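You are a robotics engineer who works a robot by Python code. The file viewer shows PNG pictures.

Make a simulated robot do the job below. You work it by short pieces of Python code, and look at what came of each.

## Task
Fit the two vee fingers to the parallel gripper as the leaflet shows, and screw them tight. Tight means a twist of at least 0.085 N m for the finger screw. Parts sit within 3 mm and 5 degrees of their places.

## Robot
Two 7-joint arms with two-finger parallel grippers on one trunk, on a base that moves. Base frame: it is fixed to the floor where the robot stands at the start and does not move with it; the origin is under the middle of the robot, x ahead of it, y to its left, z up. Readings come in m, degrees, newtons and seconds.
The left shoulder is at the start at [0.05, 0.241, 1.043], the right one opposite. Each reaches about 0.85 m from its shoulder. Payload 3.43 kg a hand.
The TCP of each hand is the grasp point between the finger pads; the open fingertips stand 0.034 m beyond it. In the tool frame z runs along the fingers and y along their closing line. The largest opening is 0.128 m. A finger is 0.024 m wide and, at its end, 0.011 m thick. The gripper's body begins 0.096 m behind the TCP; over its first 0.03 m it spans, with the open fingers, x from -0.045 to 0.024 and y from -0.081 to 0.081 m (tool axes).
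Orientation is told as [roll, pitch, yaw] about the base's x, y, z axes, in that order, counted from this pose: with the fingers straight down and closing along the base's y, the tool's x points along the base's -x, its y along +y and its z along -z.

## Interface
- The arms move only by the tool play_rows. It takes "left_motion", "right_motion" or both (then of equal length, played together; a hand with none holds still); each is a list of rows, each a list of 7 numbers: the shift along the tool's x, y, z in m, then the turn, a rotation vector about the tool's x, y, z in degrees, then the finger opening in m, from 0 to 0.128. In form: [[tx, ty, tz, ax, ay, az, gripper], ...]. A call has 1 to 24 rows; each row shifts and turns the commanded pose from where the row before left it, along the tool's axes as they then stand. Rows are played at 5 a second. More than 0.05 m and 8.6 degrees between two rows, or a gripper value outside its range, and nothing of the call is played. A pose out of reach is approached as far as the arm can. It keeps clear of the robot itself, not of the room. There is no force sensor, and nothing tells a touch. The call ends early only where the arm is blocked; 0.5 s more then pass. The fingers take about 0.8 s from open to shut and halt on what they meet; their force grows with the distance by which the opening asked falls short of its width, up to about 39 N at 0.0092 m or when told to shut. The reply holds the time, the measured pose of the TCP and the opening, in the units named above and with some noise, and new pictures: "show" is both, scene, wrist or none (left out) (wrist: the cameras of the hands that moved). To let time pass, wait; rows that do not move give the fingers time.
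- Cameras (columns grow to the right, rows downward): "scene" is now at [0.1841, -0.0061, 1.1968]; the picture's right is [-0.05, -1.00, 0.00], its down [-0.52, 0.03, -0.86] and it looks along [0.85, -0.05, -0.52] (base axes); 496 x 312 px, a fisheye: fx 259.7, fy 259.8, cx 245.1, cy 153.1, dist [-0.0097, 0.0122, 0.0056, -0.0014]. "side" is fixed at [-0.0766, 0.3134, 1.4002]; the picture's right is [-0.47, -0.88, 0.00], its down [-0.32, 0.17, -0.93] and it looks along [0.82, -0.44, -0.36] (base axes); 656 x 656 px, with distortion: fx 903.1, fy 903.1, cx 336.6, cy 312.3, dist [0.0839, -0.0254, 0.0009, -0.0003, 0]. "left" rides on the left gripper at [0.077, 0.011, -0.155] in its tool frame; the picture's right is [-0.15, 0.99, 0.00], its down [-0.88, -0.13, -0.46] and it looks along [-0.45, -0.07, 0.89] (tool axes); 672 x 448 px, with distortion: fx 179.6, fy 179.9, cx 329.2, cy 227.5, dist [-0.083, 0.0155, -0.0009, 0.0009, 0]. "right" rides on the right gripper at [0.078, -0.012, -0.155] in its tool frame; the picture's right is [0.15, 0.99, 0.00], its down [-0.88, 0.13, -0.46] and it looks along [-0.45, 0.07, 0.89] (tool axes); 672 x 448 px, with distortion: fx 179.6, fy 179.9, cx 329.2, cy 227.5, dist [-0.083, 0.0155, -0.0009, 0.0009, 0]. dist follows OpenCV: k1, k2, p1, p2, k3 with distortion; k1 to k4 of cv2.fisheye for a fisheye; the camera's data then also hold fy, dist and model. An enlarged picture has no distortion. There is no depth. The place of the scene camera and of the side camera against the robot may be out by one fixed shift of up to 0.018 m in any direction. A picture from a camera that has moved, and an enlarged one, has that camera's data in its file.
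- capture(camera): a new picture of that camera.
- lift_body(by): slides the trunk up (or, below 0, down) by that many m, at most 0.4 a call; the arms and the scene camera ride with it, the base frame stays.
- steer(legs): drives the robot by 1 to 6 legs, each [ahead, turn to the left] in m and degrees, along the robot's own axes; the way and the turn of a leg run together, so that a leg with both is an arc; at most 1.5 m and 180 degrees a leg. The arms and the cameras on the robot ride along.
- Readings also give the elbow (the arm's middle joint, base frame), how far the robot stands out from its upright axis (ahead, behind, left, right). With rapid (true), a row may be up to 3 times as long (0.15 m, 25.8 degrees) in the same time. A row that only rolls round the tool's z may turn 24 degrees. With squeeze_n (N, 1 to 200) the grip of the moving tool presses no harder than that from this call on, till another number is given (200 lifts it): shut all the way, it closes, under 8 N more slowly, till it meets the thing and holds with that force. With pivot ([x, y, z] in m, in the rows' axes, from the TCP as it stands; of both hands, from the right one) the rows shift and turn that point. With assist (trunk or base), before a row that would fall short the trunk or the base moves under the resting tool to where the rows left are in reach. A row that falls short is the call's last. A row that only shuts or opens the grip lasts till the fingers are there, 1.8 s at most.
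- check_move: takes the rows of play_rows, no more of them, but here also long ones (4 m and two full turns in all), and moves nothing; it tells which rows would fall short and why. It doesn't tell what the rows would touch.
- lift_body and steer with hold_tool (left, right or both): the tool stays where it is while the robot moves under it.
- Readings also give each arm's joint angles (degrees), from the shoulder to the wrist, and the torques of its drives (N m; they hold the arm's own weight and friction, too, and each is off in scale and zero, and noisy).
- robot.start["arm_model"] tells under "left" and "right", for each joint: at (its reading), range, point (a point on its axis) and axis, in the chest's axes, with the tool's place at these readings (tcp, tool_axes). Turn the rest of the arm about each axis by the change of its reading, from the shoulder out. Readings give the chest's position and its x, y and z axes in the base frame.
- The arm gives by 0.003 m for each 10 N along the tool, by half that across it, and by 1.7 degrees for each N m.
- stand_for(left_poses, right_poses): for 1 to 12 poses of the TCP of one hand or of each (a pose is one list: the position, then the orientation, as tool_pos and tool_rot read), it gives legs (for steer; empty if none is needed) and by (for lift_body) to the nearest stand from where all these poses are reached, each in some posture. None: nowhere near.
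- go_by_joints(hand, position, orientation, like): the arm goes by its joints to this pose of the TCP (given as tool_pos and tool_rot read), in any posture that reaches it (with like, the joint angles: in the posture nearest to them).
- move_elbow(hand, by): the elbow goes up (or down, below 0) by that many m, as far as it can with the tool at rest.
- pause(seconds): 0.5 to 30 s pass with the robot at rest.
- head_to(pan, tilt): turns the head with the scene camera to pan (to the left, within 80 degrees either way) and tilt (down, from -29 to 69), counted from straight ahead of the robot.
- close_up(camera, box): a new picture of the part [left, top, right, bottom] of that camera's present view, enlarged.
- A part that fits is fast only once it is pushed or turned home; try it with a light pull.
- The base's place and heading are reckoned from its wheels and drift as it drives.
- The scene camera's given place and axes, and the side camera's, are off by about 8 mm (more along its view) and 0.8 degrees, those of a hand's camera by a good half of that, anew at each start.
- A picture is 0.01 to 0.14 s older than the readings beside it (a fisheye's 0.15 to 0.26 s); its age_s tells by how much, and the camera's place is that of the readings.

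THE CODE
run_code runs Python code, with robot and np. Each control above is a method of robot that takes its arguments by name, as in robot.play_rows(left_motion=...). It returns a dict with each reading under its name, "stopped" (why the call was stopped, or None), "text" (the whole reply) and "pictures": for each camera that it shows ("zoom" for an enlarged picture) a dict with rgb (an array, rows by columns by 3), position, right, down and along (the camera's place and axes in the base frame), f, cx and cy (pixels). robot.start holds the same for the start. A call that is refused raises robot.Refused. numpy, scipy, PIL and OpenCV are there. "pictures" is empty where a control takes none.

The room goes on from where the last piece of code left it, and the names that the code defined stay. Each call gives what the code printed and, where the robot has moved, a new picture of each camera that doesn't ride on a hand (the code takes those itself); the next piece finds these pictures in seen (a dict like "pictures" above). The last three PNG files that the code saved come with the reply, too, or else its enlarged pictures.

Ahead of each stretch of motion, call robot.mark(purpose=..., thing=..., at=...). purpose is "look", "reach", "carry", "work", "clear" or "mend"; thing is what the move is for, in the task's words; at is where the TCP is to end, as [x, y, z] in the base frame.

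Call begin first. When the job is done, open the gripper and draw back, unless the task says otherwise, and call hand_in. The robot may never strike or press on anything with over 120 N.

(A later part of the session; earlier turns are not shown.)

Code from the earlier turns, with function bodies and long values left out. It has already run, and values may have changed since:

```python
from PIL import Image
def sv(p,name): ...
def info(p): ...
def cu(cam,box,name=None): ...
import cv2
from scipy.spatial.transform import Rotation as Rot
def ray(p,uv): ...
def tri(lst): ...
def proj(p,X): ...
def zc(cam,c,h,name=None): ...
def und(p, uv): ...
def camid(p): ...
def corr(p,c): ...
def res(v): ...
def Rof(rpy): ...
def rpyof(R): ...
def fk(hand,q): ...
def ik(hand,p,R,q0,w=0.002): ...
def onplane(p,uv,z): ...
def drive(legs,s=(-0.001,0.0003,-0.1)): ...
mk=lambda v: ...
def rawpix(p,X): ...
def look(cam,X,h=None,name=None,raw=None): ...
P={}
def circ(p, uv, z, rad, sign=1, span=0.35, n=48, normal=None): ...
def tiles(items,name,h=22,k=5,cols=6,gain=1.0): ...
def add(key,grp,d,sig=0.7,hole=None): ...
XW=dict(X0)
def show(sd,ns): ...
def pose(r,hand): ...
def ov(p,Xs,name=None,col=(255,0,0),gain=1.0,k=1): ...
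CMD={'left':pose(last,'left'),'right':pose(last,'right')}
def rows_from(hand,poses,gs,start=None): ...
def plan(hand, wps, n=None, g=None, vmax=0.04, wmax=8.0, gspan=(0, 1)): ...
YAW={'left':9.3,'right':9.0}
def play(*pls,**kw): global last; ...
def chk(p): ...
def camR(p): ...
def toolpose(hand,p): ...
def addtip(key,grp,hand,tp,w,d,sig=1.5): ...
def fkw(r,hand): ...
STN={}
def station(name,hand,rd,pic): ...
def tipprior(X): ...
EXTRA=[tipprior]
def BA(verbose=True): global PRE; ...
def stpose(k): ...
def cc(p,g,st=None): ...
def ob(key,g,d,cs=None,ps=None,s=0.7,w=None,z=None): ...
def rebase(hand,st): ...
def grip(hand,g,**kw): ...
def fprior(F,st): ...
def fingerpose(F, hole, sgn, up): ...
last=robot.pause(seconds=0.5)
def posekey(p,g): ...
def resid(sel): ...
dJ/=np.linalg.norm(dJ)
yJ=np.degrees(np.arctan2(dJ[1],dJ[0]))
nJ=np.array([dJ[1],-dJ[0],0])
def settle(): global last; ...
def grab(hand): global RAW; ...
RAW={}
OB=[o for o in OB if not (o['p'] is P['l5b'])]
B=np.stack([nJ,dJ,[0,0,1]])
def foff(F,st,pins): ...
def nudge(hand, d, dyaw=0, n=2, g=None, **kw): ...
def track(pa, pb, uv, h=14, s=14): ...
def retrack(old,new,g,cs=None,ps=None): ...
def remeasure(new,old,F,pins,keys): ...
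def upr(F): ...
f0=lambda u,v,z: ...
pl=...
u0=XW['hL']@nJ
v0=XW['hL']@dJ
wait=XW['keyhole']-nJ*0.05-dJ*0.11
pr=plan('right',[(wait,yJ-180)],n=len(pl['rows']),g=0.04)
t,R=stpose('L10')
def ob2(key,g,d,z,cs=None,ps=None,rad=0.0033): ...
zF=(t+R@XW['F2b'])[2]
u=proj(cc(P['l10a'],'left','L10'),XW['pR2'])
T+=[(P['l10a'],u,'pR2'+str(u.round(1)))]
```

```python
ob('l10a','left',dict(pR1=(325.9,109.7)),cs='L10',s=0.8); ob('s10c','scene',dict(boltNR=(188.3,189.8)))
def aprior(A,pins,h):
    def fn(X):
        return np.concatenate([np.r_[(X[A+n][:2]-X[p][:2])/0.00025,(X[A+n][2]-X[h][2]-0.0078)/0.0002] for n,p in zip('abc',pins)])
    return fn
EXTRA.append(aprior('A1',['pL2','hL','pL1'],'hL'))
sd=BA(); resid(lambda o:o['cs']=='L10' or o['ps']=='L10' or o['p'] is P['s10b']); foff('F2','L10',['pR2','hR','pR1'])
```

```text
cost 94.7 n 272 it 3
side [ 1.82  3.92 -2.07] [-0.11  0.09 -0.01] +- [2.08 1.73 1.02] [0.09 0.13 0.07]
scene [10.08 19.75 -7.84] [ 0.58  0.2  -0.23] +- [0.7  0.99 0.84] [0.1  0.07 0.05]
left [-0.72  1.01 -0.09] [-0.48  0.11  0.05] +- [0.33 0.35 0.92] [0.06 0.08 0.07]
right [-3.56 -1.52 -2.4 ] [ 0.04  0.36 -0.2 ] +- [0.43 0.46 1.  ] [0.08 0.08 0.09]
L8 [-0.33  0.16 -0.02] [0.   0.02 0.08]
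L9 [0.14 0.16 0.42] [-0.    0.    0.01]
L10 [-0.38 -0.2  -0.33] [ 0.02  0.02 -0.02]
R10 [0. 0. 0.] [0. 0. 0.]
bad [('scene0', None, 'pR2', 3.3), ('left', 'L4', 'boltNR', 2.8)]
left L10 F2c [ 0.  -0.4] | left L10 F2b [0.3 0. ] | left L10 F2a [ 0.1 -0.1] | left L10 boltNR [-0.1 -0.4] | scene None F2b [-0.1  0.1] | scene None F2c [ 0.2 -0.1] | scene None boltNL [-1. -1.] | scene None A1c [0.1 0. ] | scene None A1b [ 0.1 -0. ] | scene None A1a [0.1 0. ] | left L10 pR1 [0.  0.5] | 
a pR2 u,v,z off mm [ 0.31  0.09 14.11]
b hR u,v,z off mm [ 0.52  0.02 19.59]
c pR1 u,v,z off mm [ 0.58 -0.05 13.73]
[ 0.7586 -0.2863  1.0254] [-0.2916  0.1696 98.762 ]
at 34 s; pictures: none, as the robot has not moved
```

```python
rebase('left','L10'); p,R=CMD['left']
R2=Rot.from_euler('z',-0.35,degrees=True).as_matrix()@R; p2=p-nJ*0.00025
poses=[(p2-[0,0,z],R2) for z in(0.003,0.006,0.0085,0.011,0.013)]
play(dict(hand='left',rows=rows_from('left',poses,[0.]*5),end=poses[-1],yaw=YAW['left']-0.35,g=0.))
settle(); grab('left'); station('L11','left',pose(last,'left'),RAW['left']); t,R=stpose('L11')
P['l11a']=look('left',t+R@XW['F2b'],raw=RAW['left'],name='a.png'); P['s11']=look('scene',XW['pR2']+[0,0,0.005],name='b.png')
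foff('F2','L11',['pR2','hR','pR1'])
```

```text
left t 35.1 pos [ 0.7569 -0.2866  1.0137] rot [-0.3, 0.1, 98.2] err mm [-1.4 -0.2  1.3] w 0.0272 q [114.3, -11.7, -107.7, 63.2, -58.6, 81.9, -21.9] tau [15.37, 3.78, 4.65, -3.02, -0.01, 0.0, 0.03] chest z 1.163
a pR2 u,v,z off mm [-1.4   0.57  1.98]
b hR u,v,z off mm [-1.37  0.5   7.43]
c pR1 u,v,z off mm [-1.48  0.43  1.56]
[ 0.7569 -0.2862  1.0133] [-0.3295  0.1013 98.2274]
at 36 s; pictures: scene, side, a.png, b.png
```

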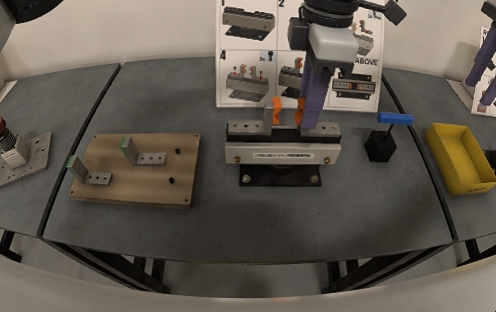

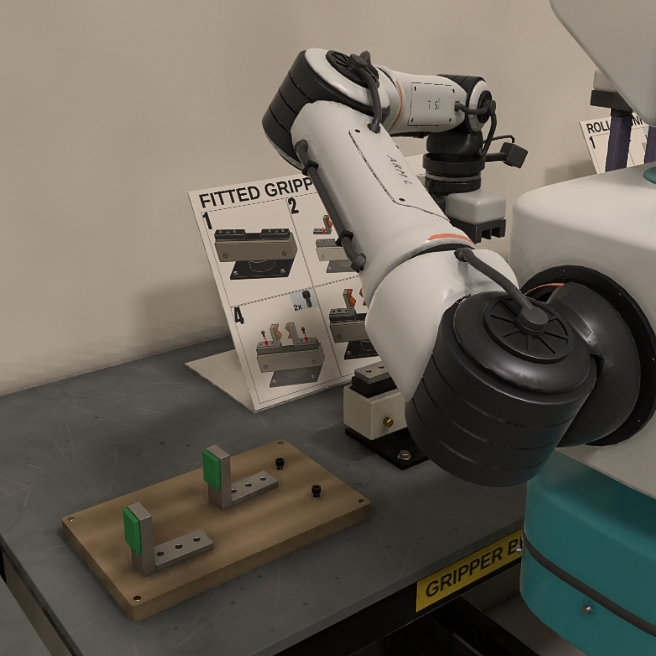

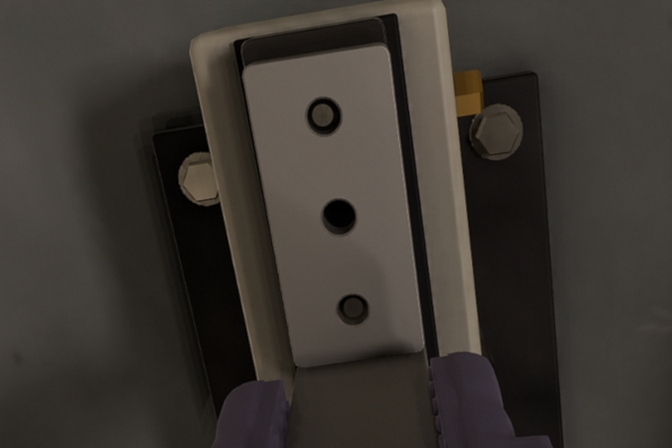

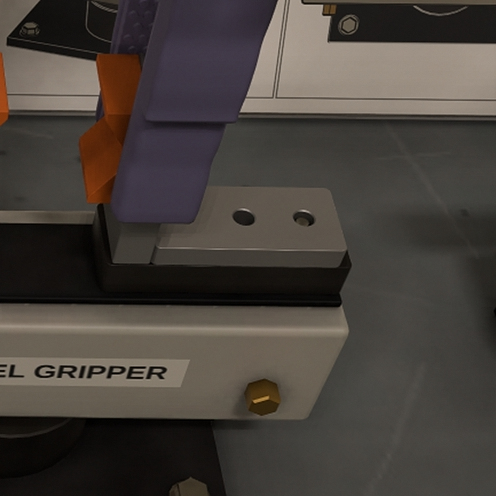

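```python
p0=CMD['left'][0]
robot.mark(purpose='clear',thing='right vee finger',at=[float(x) for x in p0+[0,0,0.05]])
grip('left',0.035)
print(XW['S1'],XW['S2'],XW['rivFR'])
hov=XW['S2']+[0,0,0.034+0.018]
robot.mark(purpose='reach',thing='first finger screw',at=[float(x) for x in XW['S2']+[0,0,0.027]])
pl=plan('left',[(p0+[0,0,0.035],YAW['left']),(p0+dJ*0.012+[0,0,0.058],YAW['left']),(p0+dJ*0.09+[0,0,0.06],yJ),(np.r_[(hov-dJ*0.02)[:2],1.02],yJ),(hov,yJ)],vmax=0.035,g=0.024,gspan=(0.4,0.8)); print(len(pl['rows']),chk(pl))
play(pl); settle(); grab('left'); station('L12','left',pose(last,'left'),RAW['left'])
P['l12a']=look('left',XW['S2']-nJ*0.015,raw=RAW['left'],name='a.png'); P['side12']=look('side',(XW['S2']+XW['S1'])/2+[0,0,0.01],name='b.png')
P['s12']=look('scene',XW['pR2']+[0,0,0.015],name='c.png')
```

```text
left t 36.4 pos [ 0.7582 -0.2864  1.013 ] rot [-0.3, 0.1, 98.2] err mm [-0.1 -0.   0.6] w 0.035 q [114.2, -11.7, -107.8, 63.2, -58.6, 81.8, -21.9] tau [14.98, 3.91, 4.5, -2.96, -0.02, -0.08, 0.07] chest z 1.163
[ 0.6644 -0.0609  0.8774] [ 0.7336 -0.0507  0.8773] [ 0.7849 -0.0752  0.8666]
12 every row is in reach
left t 39.5 pos [ 0.7333 -0.0502  0.93  ] rot [0.2, 0.1, 98.2] err mm [-0.3  0.5  0.7] w 0.0238 q [112.7, 27.0, -119.2, 97.9, -71.2, 70.0, -28.7] tau [15.38, -0.04, 5.7, -2.42, -0.04, -0.02, 0.11] chest z 1.1617
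at 40 s; pictures: scene, side, a.png, b.png, c.png
```

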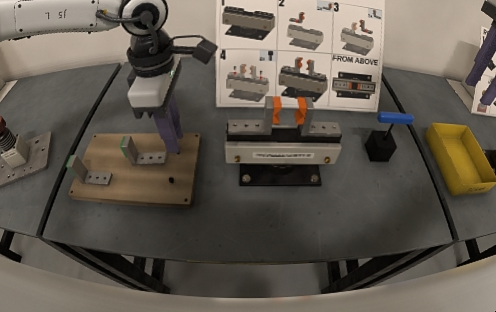

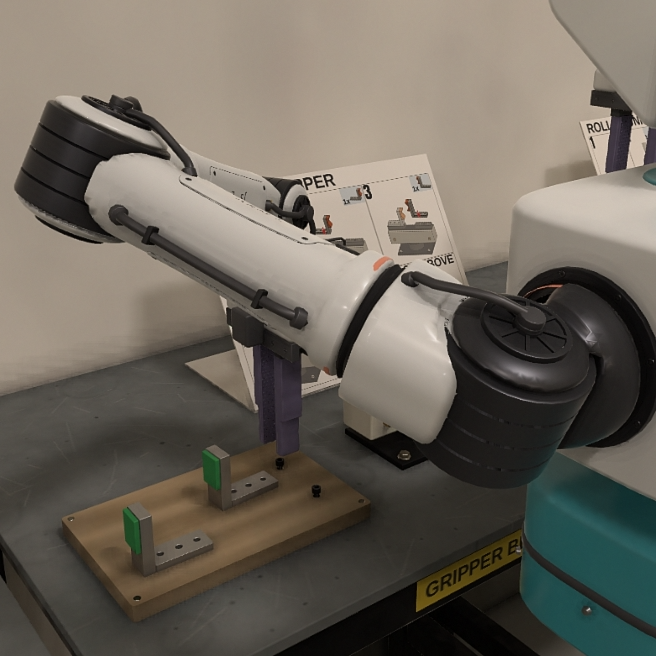

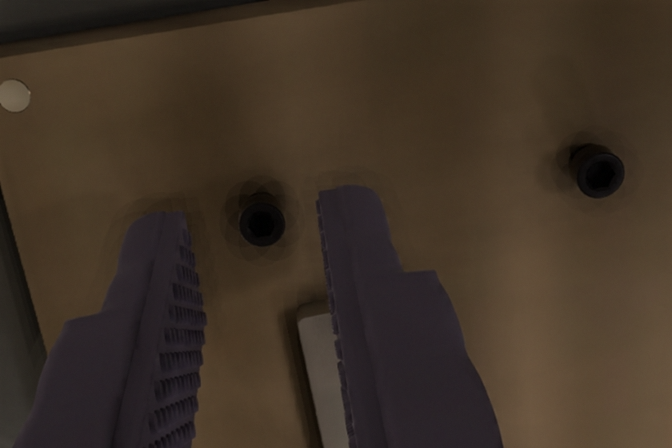

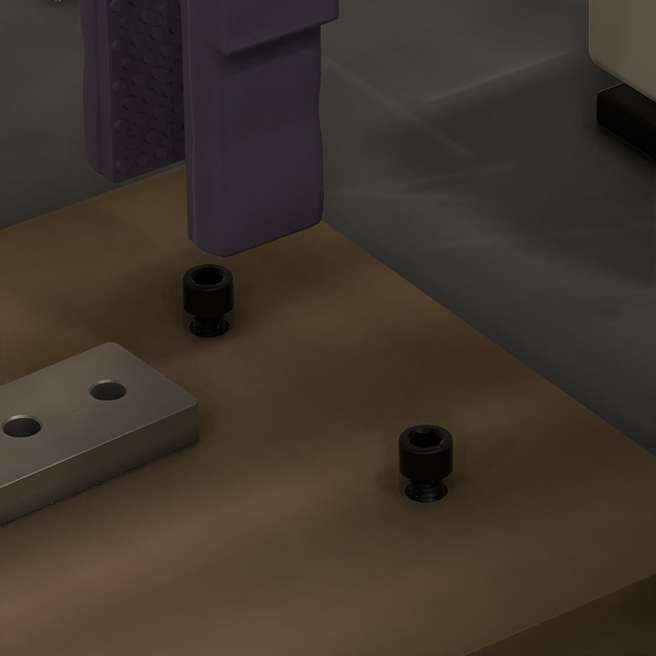

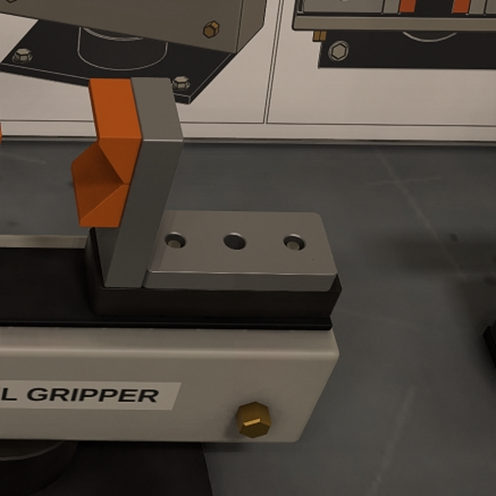

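```python
del STN['L11']
P['s12b']=look('scene',XW['hL']+[0,0,0.0])
T=ob('l12a','left',dict(S2=(262,223.5),S1=(600,175),rivFR=(14.5,95.5)),cs='L12')
T+=ob('side12','side',dict(S2=(208,276.5),S1=(426,437)))
T+=ob('side12','side',dict(G2c=(107,389.5),G2b=(21,426)),z=0.874)
T+=ob2('s12','scene',dict(A2a=(175,241),A2b=(234.5,241.5),A2c=(294.5,242)),XW['hR'][2]+0.0078)
T+=ob2('s12b','scene',{n:proj(cc(P['s12b'],'scene'),XW[n]) for n in('A1a','A1b','A1c')},XW['hL'][2]+0.0078)
EXTRA.append(aprior('A2',['pR2','hR','pR1'],'hR'))
sd=BA(); resid(lambda o:o['cs']=='L12' or o['p'] is P['side12']); show(sd,['S1','S2','A1b','hL','A2b','hR'])
def ring(X,r,ax=np.array([0,0,1.]),n=40):
    a=np.linspace(0,2*np.pi,n); e1=np.cross(ax,[0.3,0.9,0.1]); e1/=np.linalg.norm(e1); e2=np.cross(ax,e1)
    return X+r*(np.outer(np.cos(a),e1)+np.outer(np.sin(a),e2))
def crop(pc,Xc,lines=(),h=45,k=5,gain=2.0,gamma=0.7,lab=''):
    uv=proj(pc,Xc) if len(Xc)==3 else np.array(Xc,float); M=np.array([[k,0,-k*uv[0]+k*h],[0,k,-k*uv[1]+k*h]],float)
    im=(np.clip(pc['rgb']/255.*gain,0,1)**gamma*255).astype(np.uint8); t=cv2.warpAffine(im,M,(2*h*k,2*h*k),flags=cv2.INTER_CUBIC)
    for L in lines:
        q=(proj(pc,np.array(L))-uv+h)*k; cv2.polylines(t,[np.round(q*16).astype(np.int32)],False,(0,255,0),1,cv2.LINE_AA,4)
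    cv2.putText(t,lab,(2,14),0,0.5,(255,255,0),1); return t
def savetiles(ims,name,cols=3):
    ims=list(ims)
    while len(ims)%cols: ims.append(np.zeros_like(ims[0]))
    Image.fromarray(np.vstack([np.hstack(ims[i:i+cols]) for i in range(0,len(ims),cols)])).save(name)
ez=np.array([0,0,1.])
scr=lambda X,ax=ez,L=None:[ring(X,0.0045,ax),ring(X-ax*0.0055,0.005,ax)]+([ring(X-ax*L,0.003,ax)] if L else [])
savetiles([crop(cc(P['l12a'],'left','L12'),XW['S2'],scr(XW['S2'],L=0.011)),crop(cc(P['side12'],'side'),XW['S2']-ez*0.004,scr(XW['S2'],L=0.011)),crop(cc(P['side12'],'side'),XW['S1']-ez*0.004,scr(XW['S1'],L=0.011))],'a.png')
t,R=stpose('L12'); print((XW['S2']-t)@R)
```

```text
cost 99.1 n 285 it 2
side [ 1.85  4.37 -1.98] [-0.09  0.08  0.01] +- [2.05 1.62 1.01] [0.08 0.13 0.07]
scene [10.13 19.69 -7.94] [ 0.56  0.19 -0.23] +- [0.69 0.98 0.83] [0.1  0.07 0.05]
left [-0.77  1.   -0.13] [-0.49  0.12  0.06] +- [0.33 0.34 0.92] [0.06 0.07 0.06]
right [-3.59 -1.51 -2.46] [ 0.04  0.36 -0.2 ] +- [0.43 0.46 1.  ] [0.08 0.08 0.09]
L9 [0.08 0.21 0.51] [-0.    0.01  0.  ]
L10 [-0.39 -0.2  -0.19] [ 0.02  0.02 -0.02]
R10 [0. 0. 0.] [0. 0. 0.]
L12 [ 0.23 -0.23  0.21] [-0.01 -0.01  0.01]
bad [('scene0', None, 'pR2', 3.3), ('left', 'L4', 'boltNR', 2.9)]
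left L12 S2 [ 0.1 -0.4] | left L12 S1 [-0.2  0.2] | left L12 rivFR [0.3 0.2] | side None S2 [-0.  -0.2] | side None S1 [ 0.6 -0.4] | side None G2c [ 0.1 -0. ] | side None G2b [-0.1  0.1] | 
S1 [664.3 -61.  877.5] [0.25 0.36 0.94]
S2 [733.5 -50.7 877.3] [0.24 0.35 0.95]
A1b [ 743.6 -187.7  956.7] [0.29 0.36 0.95]
hL [ 743.6 -187.6  948.9] [0.23 0.34 0.94]
A2b [ 763.6 -322.1  956.6] [0.34 0.38 0.95]
hR [ 763.7 -322.1  948.8] [0.28 0.35 0.94]
[0.0002 0.0006 0.0523]
at 40 s; pictures: a.png
```

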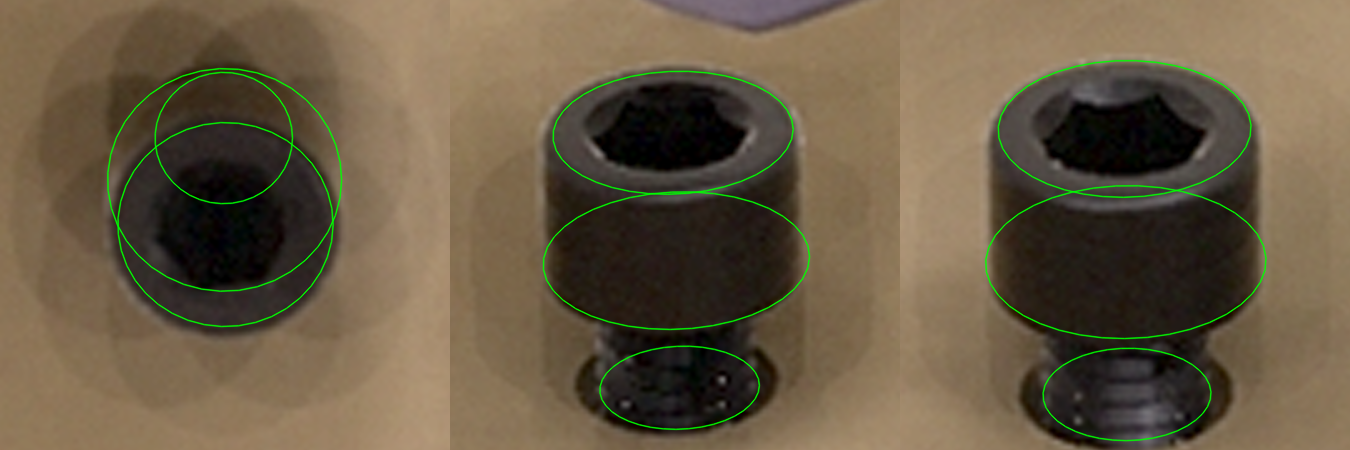

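```python
rebase('left','L12'); p,R=CMD['left']
nudge('left',XW['S2']-R@np.array([0,0,0.0272])-p,n=3,g=0.02)
def newst(name,hands=('left',)):
    settle()
    for h in hands: grab(h); station(h[0].upper()+name,h,pose(last,h),RAW[h])
newst('13')
P['l13a']=look('left',XW['S2']-nJ*0.012,raw=RAW['left'],name='b.png'); P['side13']=look('side',(XW['S2']+XW['S1'])/2+[0,0,0.01],name='c.png')
retrack('l12a','l13a','left','L13'); sd=BA(False); resid(lambda o:o['cs']=='L13'); t,R=stpose('L13'); print((XW['S2']-t)@R)
tipw=lambda t,R,w:[[t+R@[x,s*y,0.034] for x,y in((-.0116,w/2+.001),(.0116,w/2+.001),(.0116,w/2+.010),(-.0116,w/2+.010),(-.0116,w/2+.001))] for s in(1,-1)]
savetiles([crop(cc(P['l13a'],'left','L13'),XW['S2'],scr(XW['S2'])+tipw(t,R,0.02),h=110,k=3),crop(cc(P['side13'],'side'),XW['S2']-ez*0.004,scr(XW['S2'],L=0.011)+tipw(t,R,0.02),h=110,k=3)],'a.png',2)
```

```text
left t 41.0 pos [ 0.733  -0.0495  0.9048] rot [0.1, 0.0, 98.1] err mm [-0.6  1.1  0.3] w 0.02 q [110.1, 26.5, -120.5, 98.0, -73.7, 67.5, -27.7] tau [14.98, 0.75, 5.37, -1.48, -0.08, -0.15, 0.07] chest z 1.1617
lost S2 0.7635007
lost rivFR 0.619442
left L13 S1 [-0.1  0.4] | 
[-0.     -0.0002  0.0273]
at 42 s; pictures: scene, side, b.png, c.png, a.png
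```

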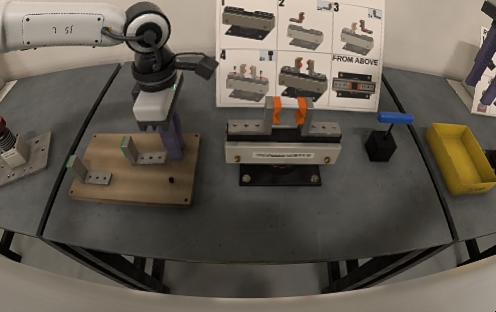

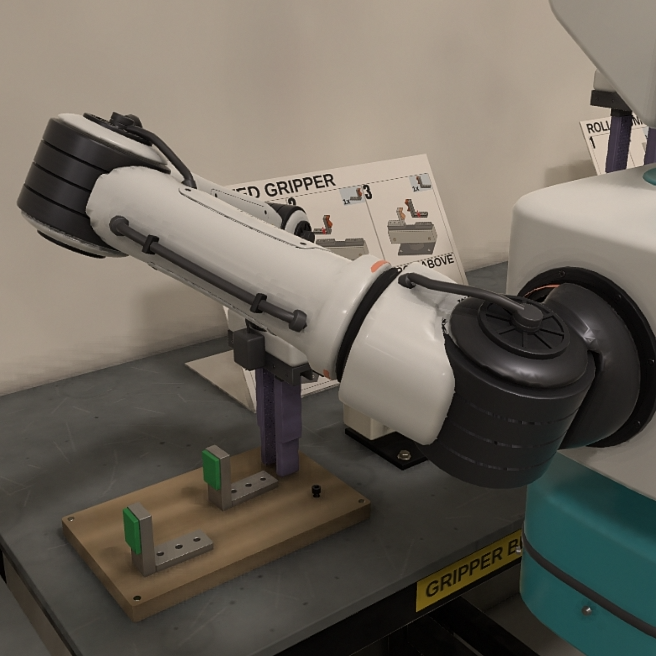

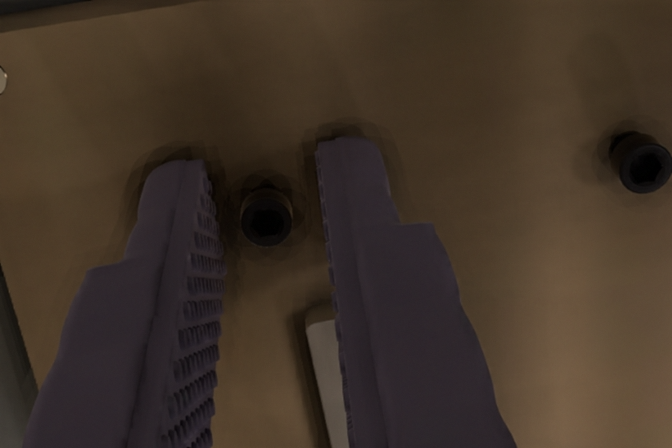

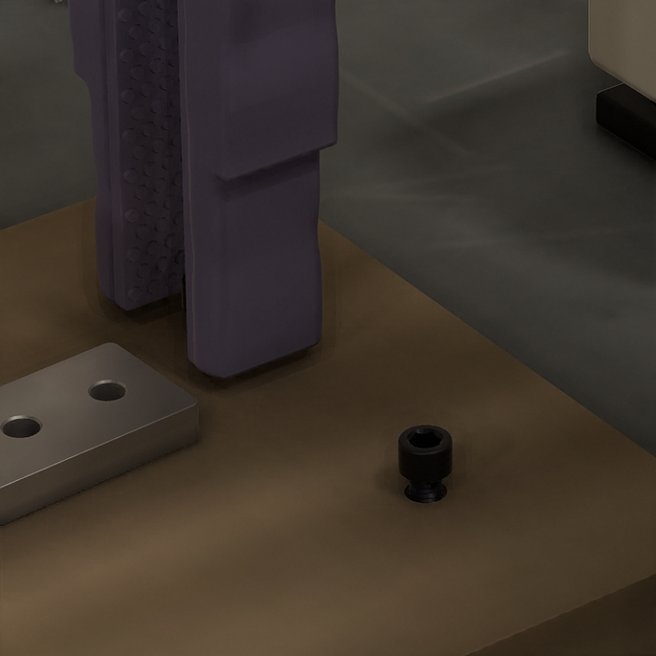

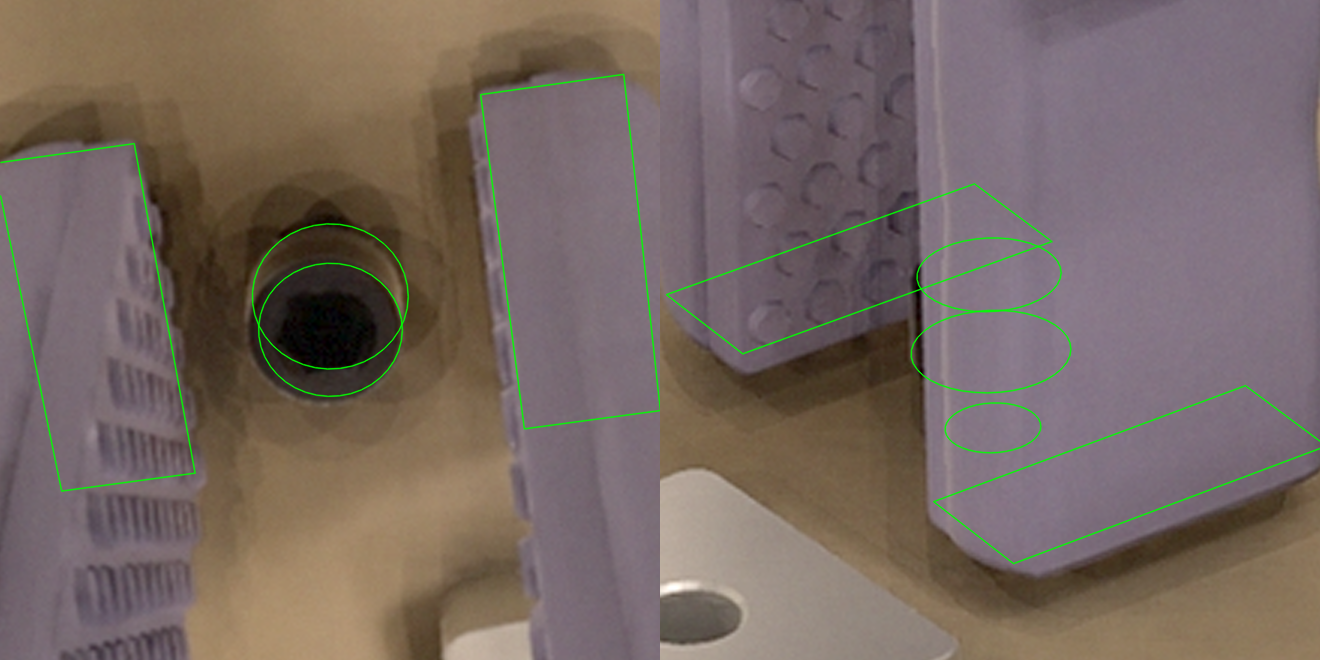

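```python
ob('l13a','left',dict(S2=(266,222.3)),cs='L13')
ob('side13','side',dict(ltip_mm=(125,310.5),ltip_pm=(189.5,364)),ps='L13',w=0.02)
ob('side12','side',dict(ltip_mm=(113,183.5)),ps='L12',w=0.0238)
grip('left',0.0,squeeze_n=22)
newst('14')
P['l14a']=look('left',XW['S2']-nJ*0.012,raw=RAW['left'],name='b.png')
retrack('l13a','l14a','left','L14'); OB=[o for o in OB if not(o['p'] is P['l14a'] and o['n']=='S2')]
sd=BA(); resid(lambda o:o['cs'] in('L13','L14') or o['ps'] in('L12','L13')); t,R=stpose('L14'); print((XW['S2']-t)@R); show(sd,['S2','A1b','ltip_mp'])
savetiles([crop(cc(P['l14a'],'left','L14'),XW['S2'],scr(XW['S2']),h=60,k=5,gain=3),crop(cc(P['l14a'],'left','L14'),XW['S2'],h=60,k=5,gain=3)],'a.png',2)
```

```text
left t 42.7 pos [ 0.7329 -0.0494  0.905 ] rot [0.1, 0.0, 98.1] err mm [-0.7  1.2  0.5] w 0.0089 q [110.2, 26.6, -120.5, 98.0, -73.7, 67.5, -27.7] tau [15.01, 0.33, 5.55, -1.73, -0.03, -0.08, 0.09] chest z 1.1617
lost S2 0.6976325
cost 106.9 n 291 it 2
side [ 2.55  3.96 -2.19] [-0.06  0.05  0.03] +- [2.02 1.56 0.98] [0.08 0.13 0.07]
scene [10.41 19.26 -8.48] [ 0.59  0.17 -0.23] +- [0.62 0.91 0.66] [0.1  0.07 0.05]
left [-0.73  1.01 -1.02] [-0.53  0.11  0.03] +- [0.32 0.34 0.58] [0.06 0.07 0.06]
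right [-3.58 -1.62 -3.14] [-0.01  0.36 -0.21] +- [0.43 0.46 0.8 ] [0.08 0.08 0.09]
R10 [0. 0. 0.] [0. 0. 0.]
L12 [ 0.3  -0.14  0.48] [-0.   -0.01 -0.01]
L13 [-0.42 -0.4  -0.66] [-0.01 -0.    0.02]
L14 [-0.2  -0.6  -0.14] [-0.01 -0.    0.02]
bad [('scene0', None, 'pR2', 3.3), ('left', 'L4', 'boltNR', 2.9)]
left L13 S1 [0.2 0.2] | left L13 S2 [-0.2 -0. ] | side None ltip_mm [ 0.6 -0.3] | side None ltip_pm [0.3 1.8] | side None ltip_mm [ 0.8 -0.6] | left L14 S1 [-0.1  0.3] | 
[ 0.0003 -0.0002  0.0265]
S2 [733.6 -50.8 878.3] [0.21 0.21 0.59]
A1b [ 743.7 -187.8  957.7] [0.29 0.24 0.62]
ltip_mp [11.5 -1.2 34.1] [0.12 0.16 0.49]
at 43 s; pictures: scene, side, b.png, a.png
```

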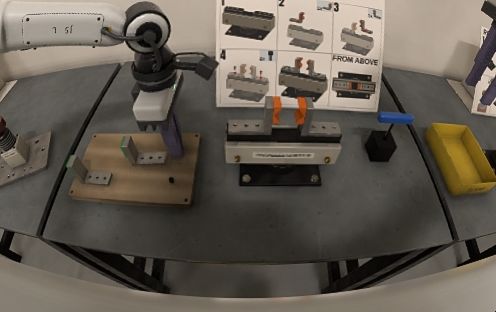

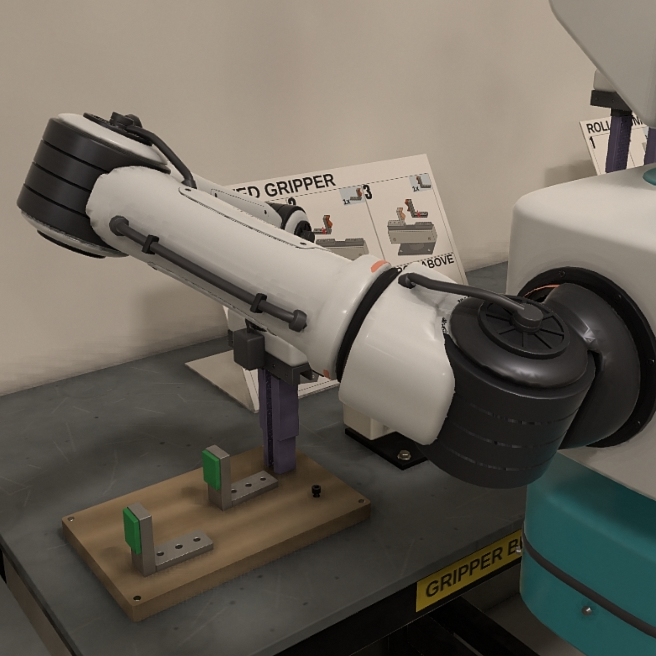

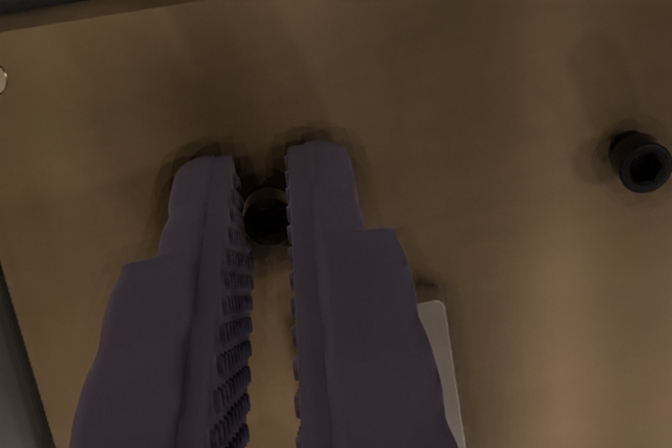

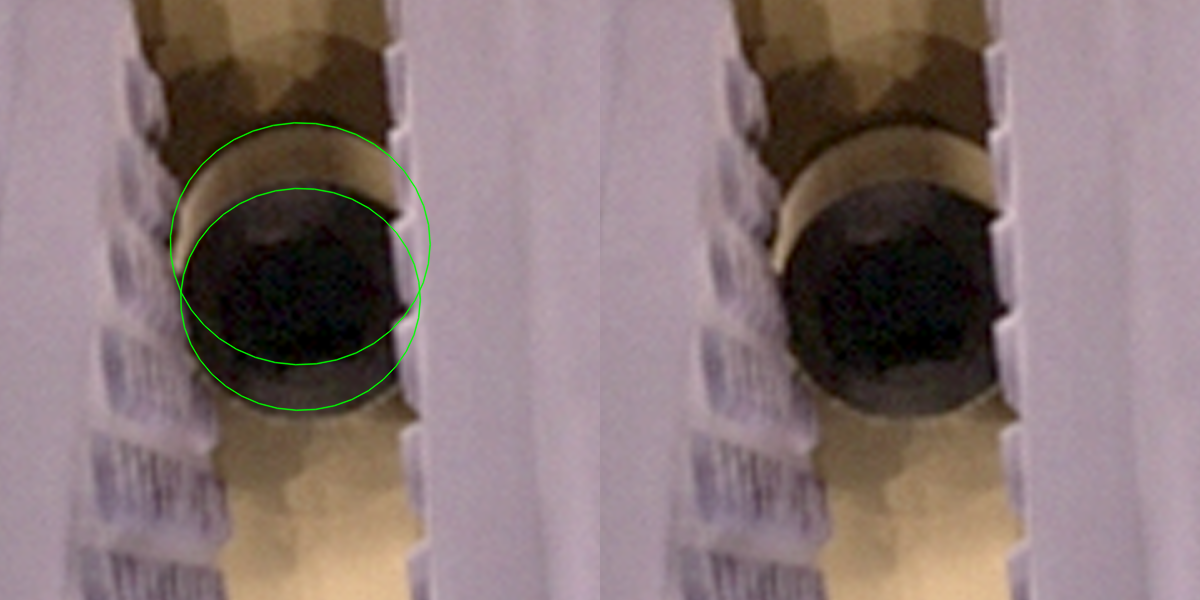

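```python
rebase('left','L14'); p0=CMD['left'][0]
hov=XW['A1b']+[0,0,0.058]; yS=yJ+90
robot.mark(purpose='carry',thing='first finger screw',at=[float(x) for x in XW['A1b']+[0,0,0.038]])
pl=plan('left',[(p0+[0,0,0.012],YAW['left']),(p0+[0,0,0.03],YAW['left']),(p0-dJ*0.02+[0,0,0.09],YAW['left']+30),(hov+dJ*0.06+[0,0,0.016],yS-22),(hov+dJ*0.012+[0,0,0.008],yS),(hov,yS)],vmax=0.02); print(len(pl['rows']),chk(pl))
def trace(pl,ref):
    p,R=CMD[pl['hand']]
    for r_ in pl['rows']:
        p=p+R@r_[:3]; R=R@Rot.from_rotvec(r_[3:6],degrees=True).as_matrix(); print((B@(p-ref)*1000).round(0),round(rpyof(R)[2]),end=' ')
    print()
trace(pl,hov)
play(pl); newst('15'); t,R=stpose('L15')
P['l15a']=look('left',XW['A1b'],raw=RAW['left'],name='a.png'); P['s15']=look('scene',XW['A1b']+[0,0,0.005],name='b.png'); P['s15b']=look('scene',XW['A2b'])
P['l15b']=look('left',XW['A2b'],raw=RAW['left'],name='c.png')
```

```text
19 every row is in reach
[  10.  137. -105.] 98 [ 10. 137. -92.] 98 [ 10. 137. -77.] 98 [ 10. 135. -63.] 102 [ 10. 131. -49.] 108 [ 10. 126. -37.] 116 [ 10. 121. -26.] 124 [  9. 115. -17.] 131 [  8. 108.  -9.] 137 [ 7. 99. -1.] 143 [ 5. 89.  6.] 149 [ 3. 79. 12.] 156 [ 1. 68. 15.] 162 [-0. 57. 16.] 168 [-1. 44. 15.] 176 [-0. 30. 12.] -176 [-0. 16.  9.] -172 [-0.  4.  4.] -172 [ 0. -0.  0.] -172 
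left t 47.3 pos [ 0.744  -0.188   1.0151] rot [-0.2, -0.1, -171.6] err mm [ 0.3 -0.2 -0.6] w 0.0089 q [125.0, 2.5, -120.3, 82.6, -49.3, 71.8, 62.9] tau [14.82, 4.01, 4.06, -3.54, -0.1, -0.1, 0.06] chest z 1.1626
at 48 s; pictures: scene, side, a.png, b.png, c.png
```

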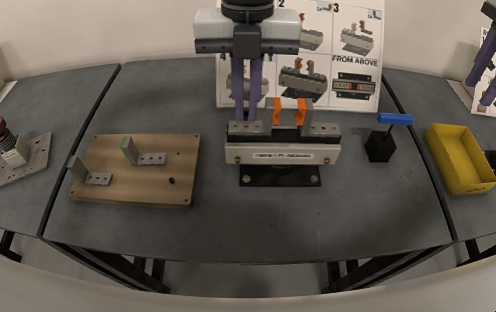

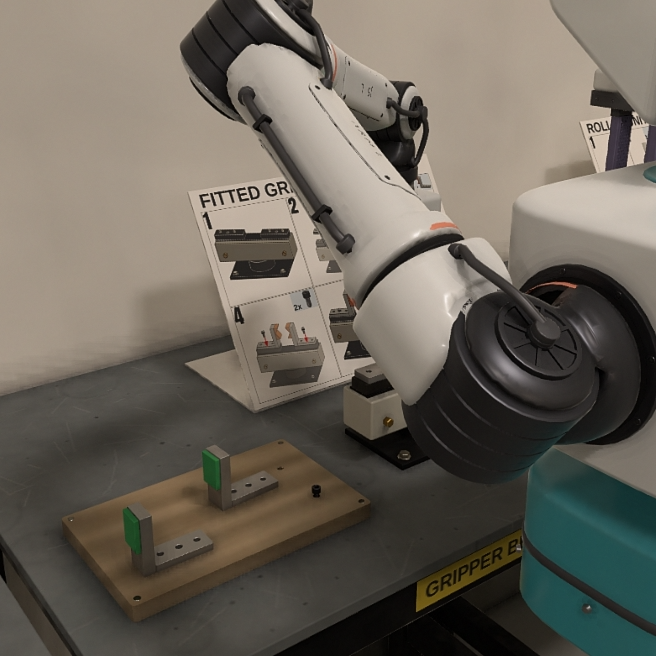

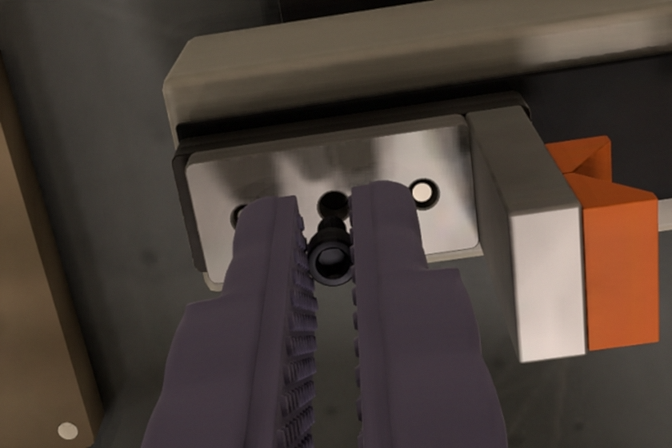

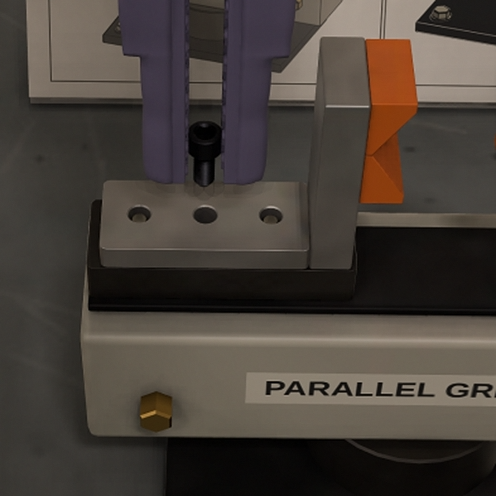

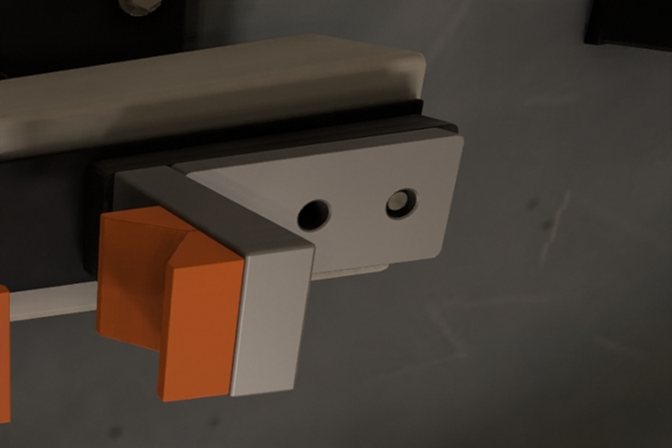

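```python
zA_=XW['A1b'][2]
T=ob2('l15a','left',dict(A1b=(334,205),A1a=(423,193)),zA_,cs='L15')
T+=ob2('l15b','left',dict(A2b=(314,214),A2c=(402,203)),zA_,cs='L15')
T+=ob('l15a','left',dict(rivNR=(68,431)),cs='L15')
T+=ob2('s15','scene',dict(A1c=(139,214),A1b=(205,214.5),A1a=(271,215)),zA_)
XW['H1']=np.array([0.0003,0,0.0262])
T+=ob('l15a','left',dict(H1=(331,263.5)),cs='L15',ps='L15'); T+=ob('s15','scene',dict(H1=(205,131)),ps='L15')
tiles(T,'b.png',h=26,k=4,gain=2.0,cols=5)
sd=BA(); resid(lambda o:o['cs']=='L15' or o['p'] is P['s15']); show(sd,['H1']); t,R=stpose('L15')
H=t+R@XW['H1']; ax=-R[:,2]; print(B@(H-XW['A1b'])*1000,rpyof(R))
mod=lambda H,ax,L:[ring(H,0.0045,ax),ring(H-ax*0.0055,0.005,ax),ring(H-ax*(0.006+L-0.001),0.003,ax),ring(H-ax*(0.006+L),0.002,ax)]
savetiles([crop(cc(P['l15a'],'left','L15'),H-ax*0.01,mod(H,ax,0.014),h=55,k=6,gain=2.5),crop(cc(P['s15'],'scene'),H-ax*0.012,mod(H,ax,0.014),h=55,k=6,gain=2.5),crop(cc(P['l15a'],'left','L15'),H-ax*0.01,h=55,k=6,gain=2.5),crop(cc(P['s15'],'scene'),H-ax*0.012,h=55,k=6,gain=2.5)],'a.png',2)
```

```text
cost 110.5 n 301 it 4
side [ 2.29  3.76 -1.91] [-0.08  0.07  0.03] +- [2.   1.55 0.97] [0.08 0.13 0.07]
scene [10.21 19.14 -8.37] [ 0.57  0.18 -0.22] +- [0.59 0.89 0.66] [0.1  0.07 0.05]
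left [-0.71  1.13 -0.87] [-0.5   0.1   0.05] +- [0.29 0.33 0.57] [0.05 0.06 0.06]
right [-3.62 -1.59 -3.06] [ 0.    0.36 -0.21] +- [0.43 0.46 0.8 ] [0.08 0.08 0.09]
L12 [ 0.27 -0.12  0.43] [-0.   -0.01 -0.  ]
L13 [-0.45 -0.38 -0.71] [-0.01 -0.    0.02]
L14 [-0.22 -0.61 -0.14] [-0.01 -0.    0.02]
L15 [-0.25 -0.23  0.18] [-0.01 -0.03 -0.03]
bad [('scene0', None, 'pR2', 3.3), ('left', 'L4', 'boltNR', 3.0)]
left L15 A1b [-0.1 -0.1] | left L15 A1a [ 0.3 -0.1] | left L15 A2b [-0. -0.] | left L15 A2c [-0.1  0. ] | left L15 rivNR [0.3 0.5] | scene None A1c [-0.  0.] | scene None A1b [-0.  0.] | scene None A1a [-0.1 -0. ] | left L15 H1 [-0.5  0.1] | scene None H1 [0.8 0.1] | 
H1 [ 0.5 -0.1 25.1] [0.21 0.17 0.66]
[ 0.4916  0.4367 32.0472] [  -0.0815    0.0369 -171.6306]
at 48 s; pictures: b.png, a.png
```

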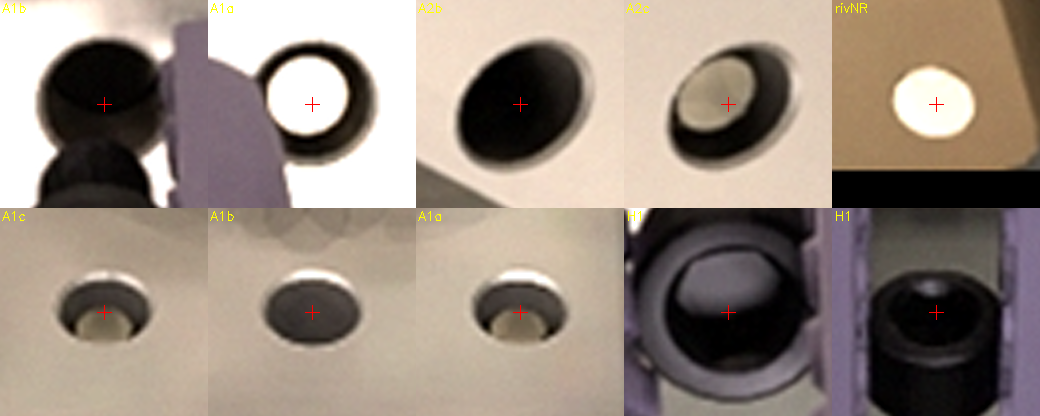

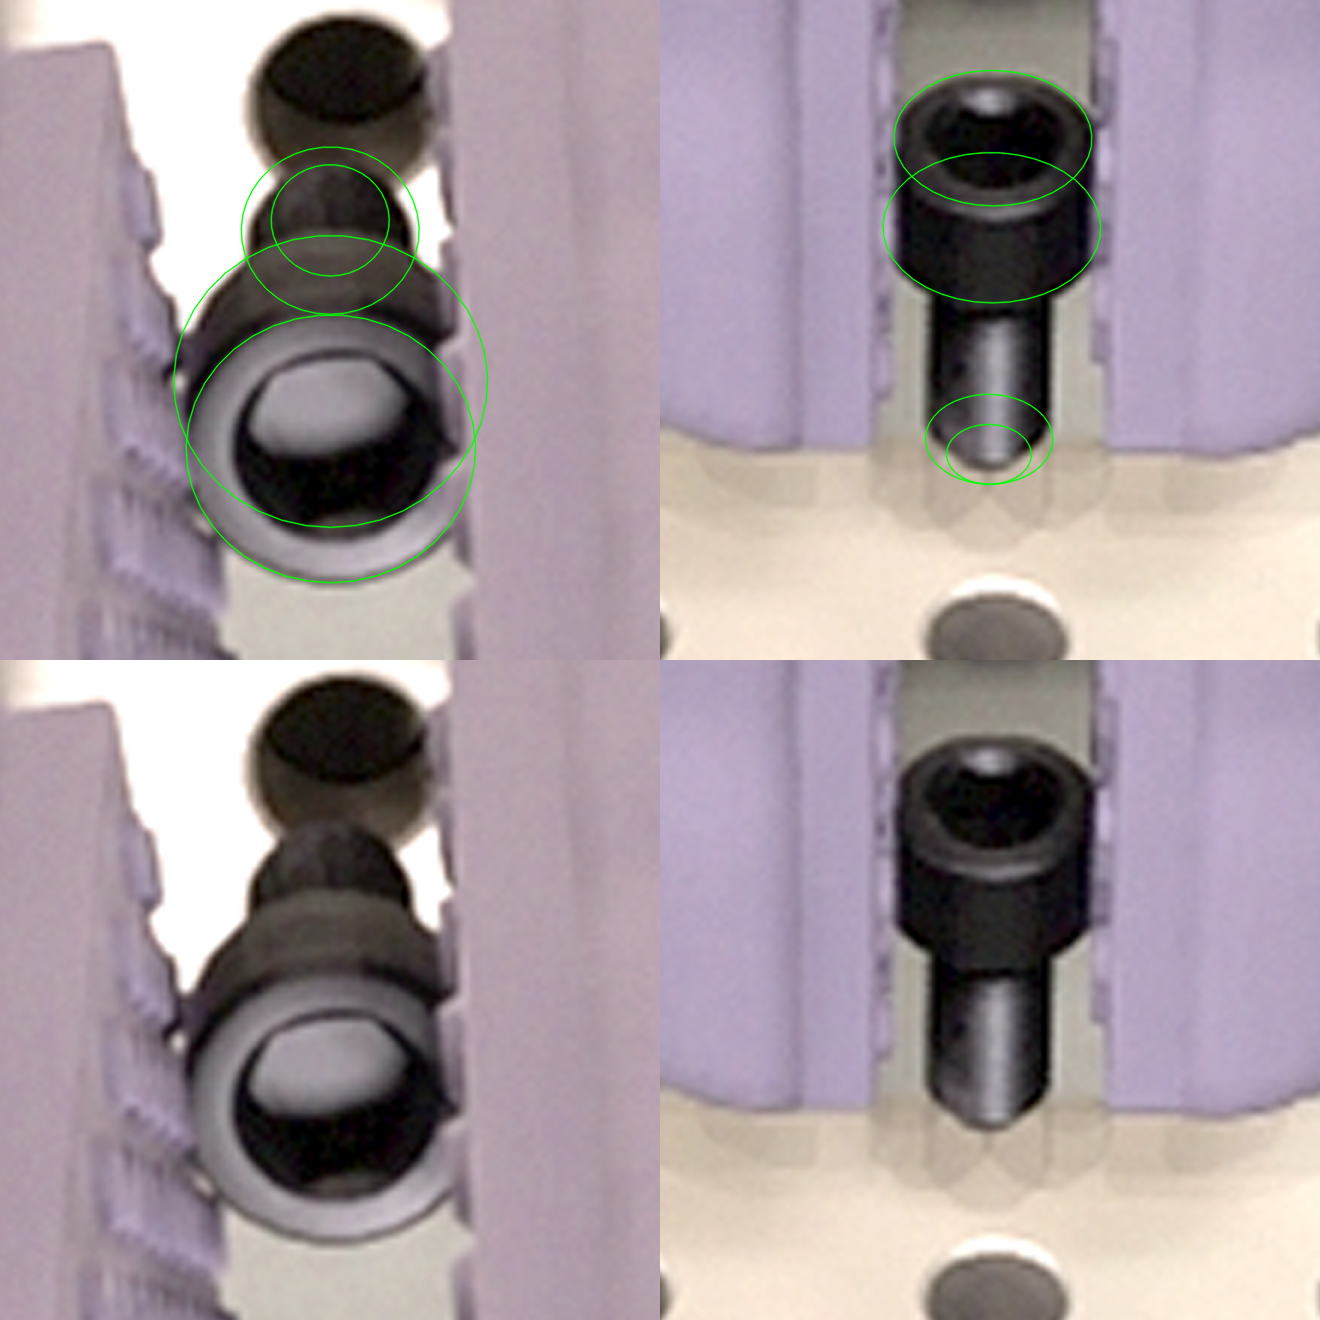

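```python
rebase('left','L15'); p,R=CMD['left']
d=XW['A1b']-H; d[2]=0
poses=[(p+d*a-[0,0,z],R) for a,z in((0.7,0.004),(1,0.009),(1,0.013),(1,0.017),(1,0.0205))]
play(dict(hand='left',rows=rows_from('left',poses,[0.]*5),end=poses[-1],yaw=YAW['left'],g=0.))
newst('16'); t,R=stpose('L16')
P['l16a']=look('left',XW['A1b'],raw=RAW['left'],name='b.png'); P['s16']=look('scene',XW['A1b']+[0,0,0.005],name='c.png'); P['l16b']=look('left',XW['A2b'],raw=RAW['left'])
retrack('l15b','l16b','left','L16'); P['s16b']=look('scene',XW['A2b'])
ob2('s16b','scene',{n:proj(cc(P['s16b'],'scene'),XW[n]) for n in('A2a','A2b','A2c')},zA_)
BA(False); t,R=stpose('L16'); H=t+R@XW['H1']; ax=-R[:,2]; print(B@(H-XW['A1b'])*1000,rpyof(R))
savetiles([crop(cc(P['l16a'],'left','L16'),H-ax*0.005,mod(H,ax,0.013)[:2],h=55,k=6,gain=2.5),crop(cc(P['s16'],'scene'),H-ax*0.008,mod(H,ax,0.013)[:2],h=55,k=6,gain=2.5)],'a.png',2)
```

```text
left t 49.1 pos [ 0.7425 -0.1882  0.9925] rot [-0.1, 0.0, -171.6] err mm [-1.  -0.3 -1.5] w 0.0089 q [123.3, 2.2, -121.4, 83.7, -50.8, 69.3, 63.8] tau [14.9, 3.4, 4.23, -3.0, 0.03, -0.16, 0.13] chest z 1.1626
[-0.0328  0.1225 11.2415] [  -0.0948   -0.028  -171.5727]
at 50 s; pictures: scene, side, b.png, c.png, a.png
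```

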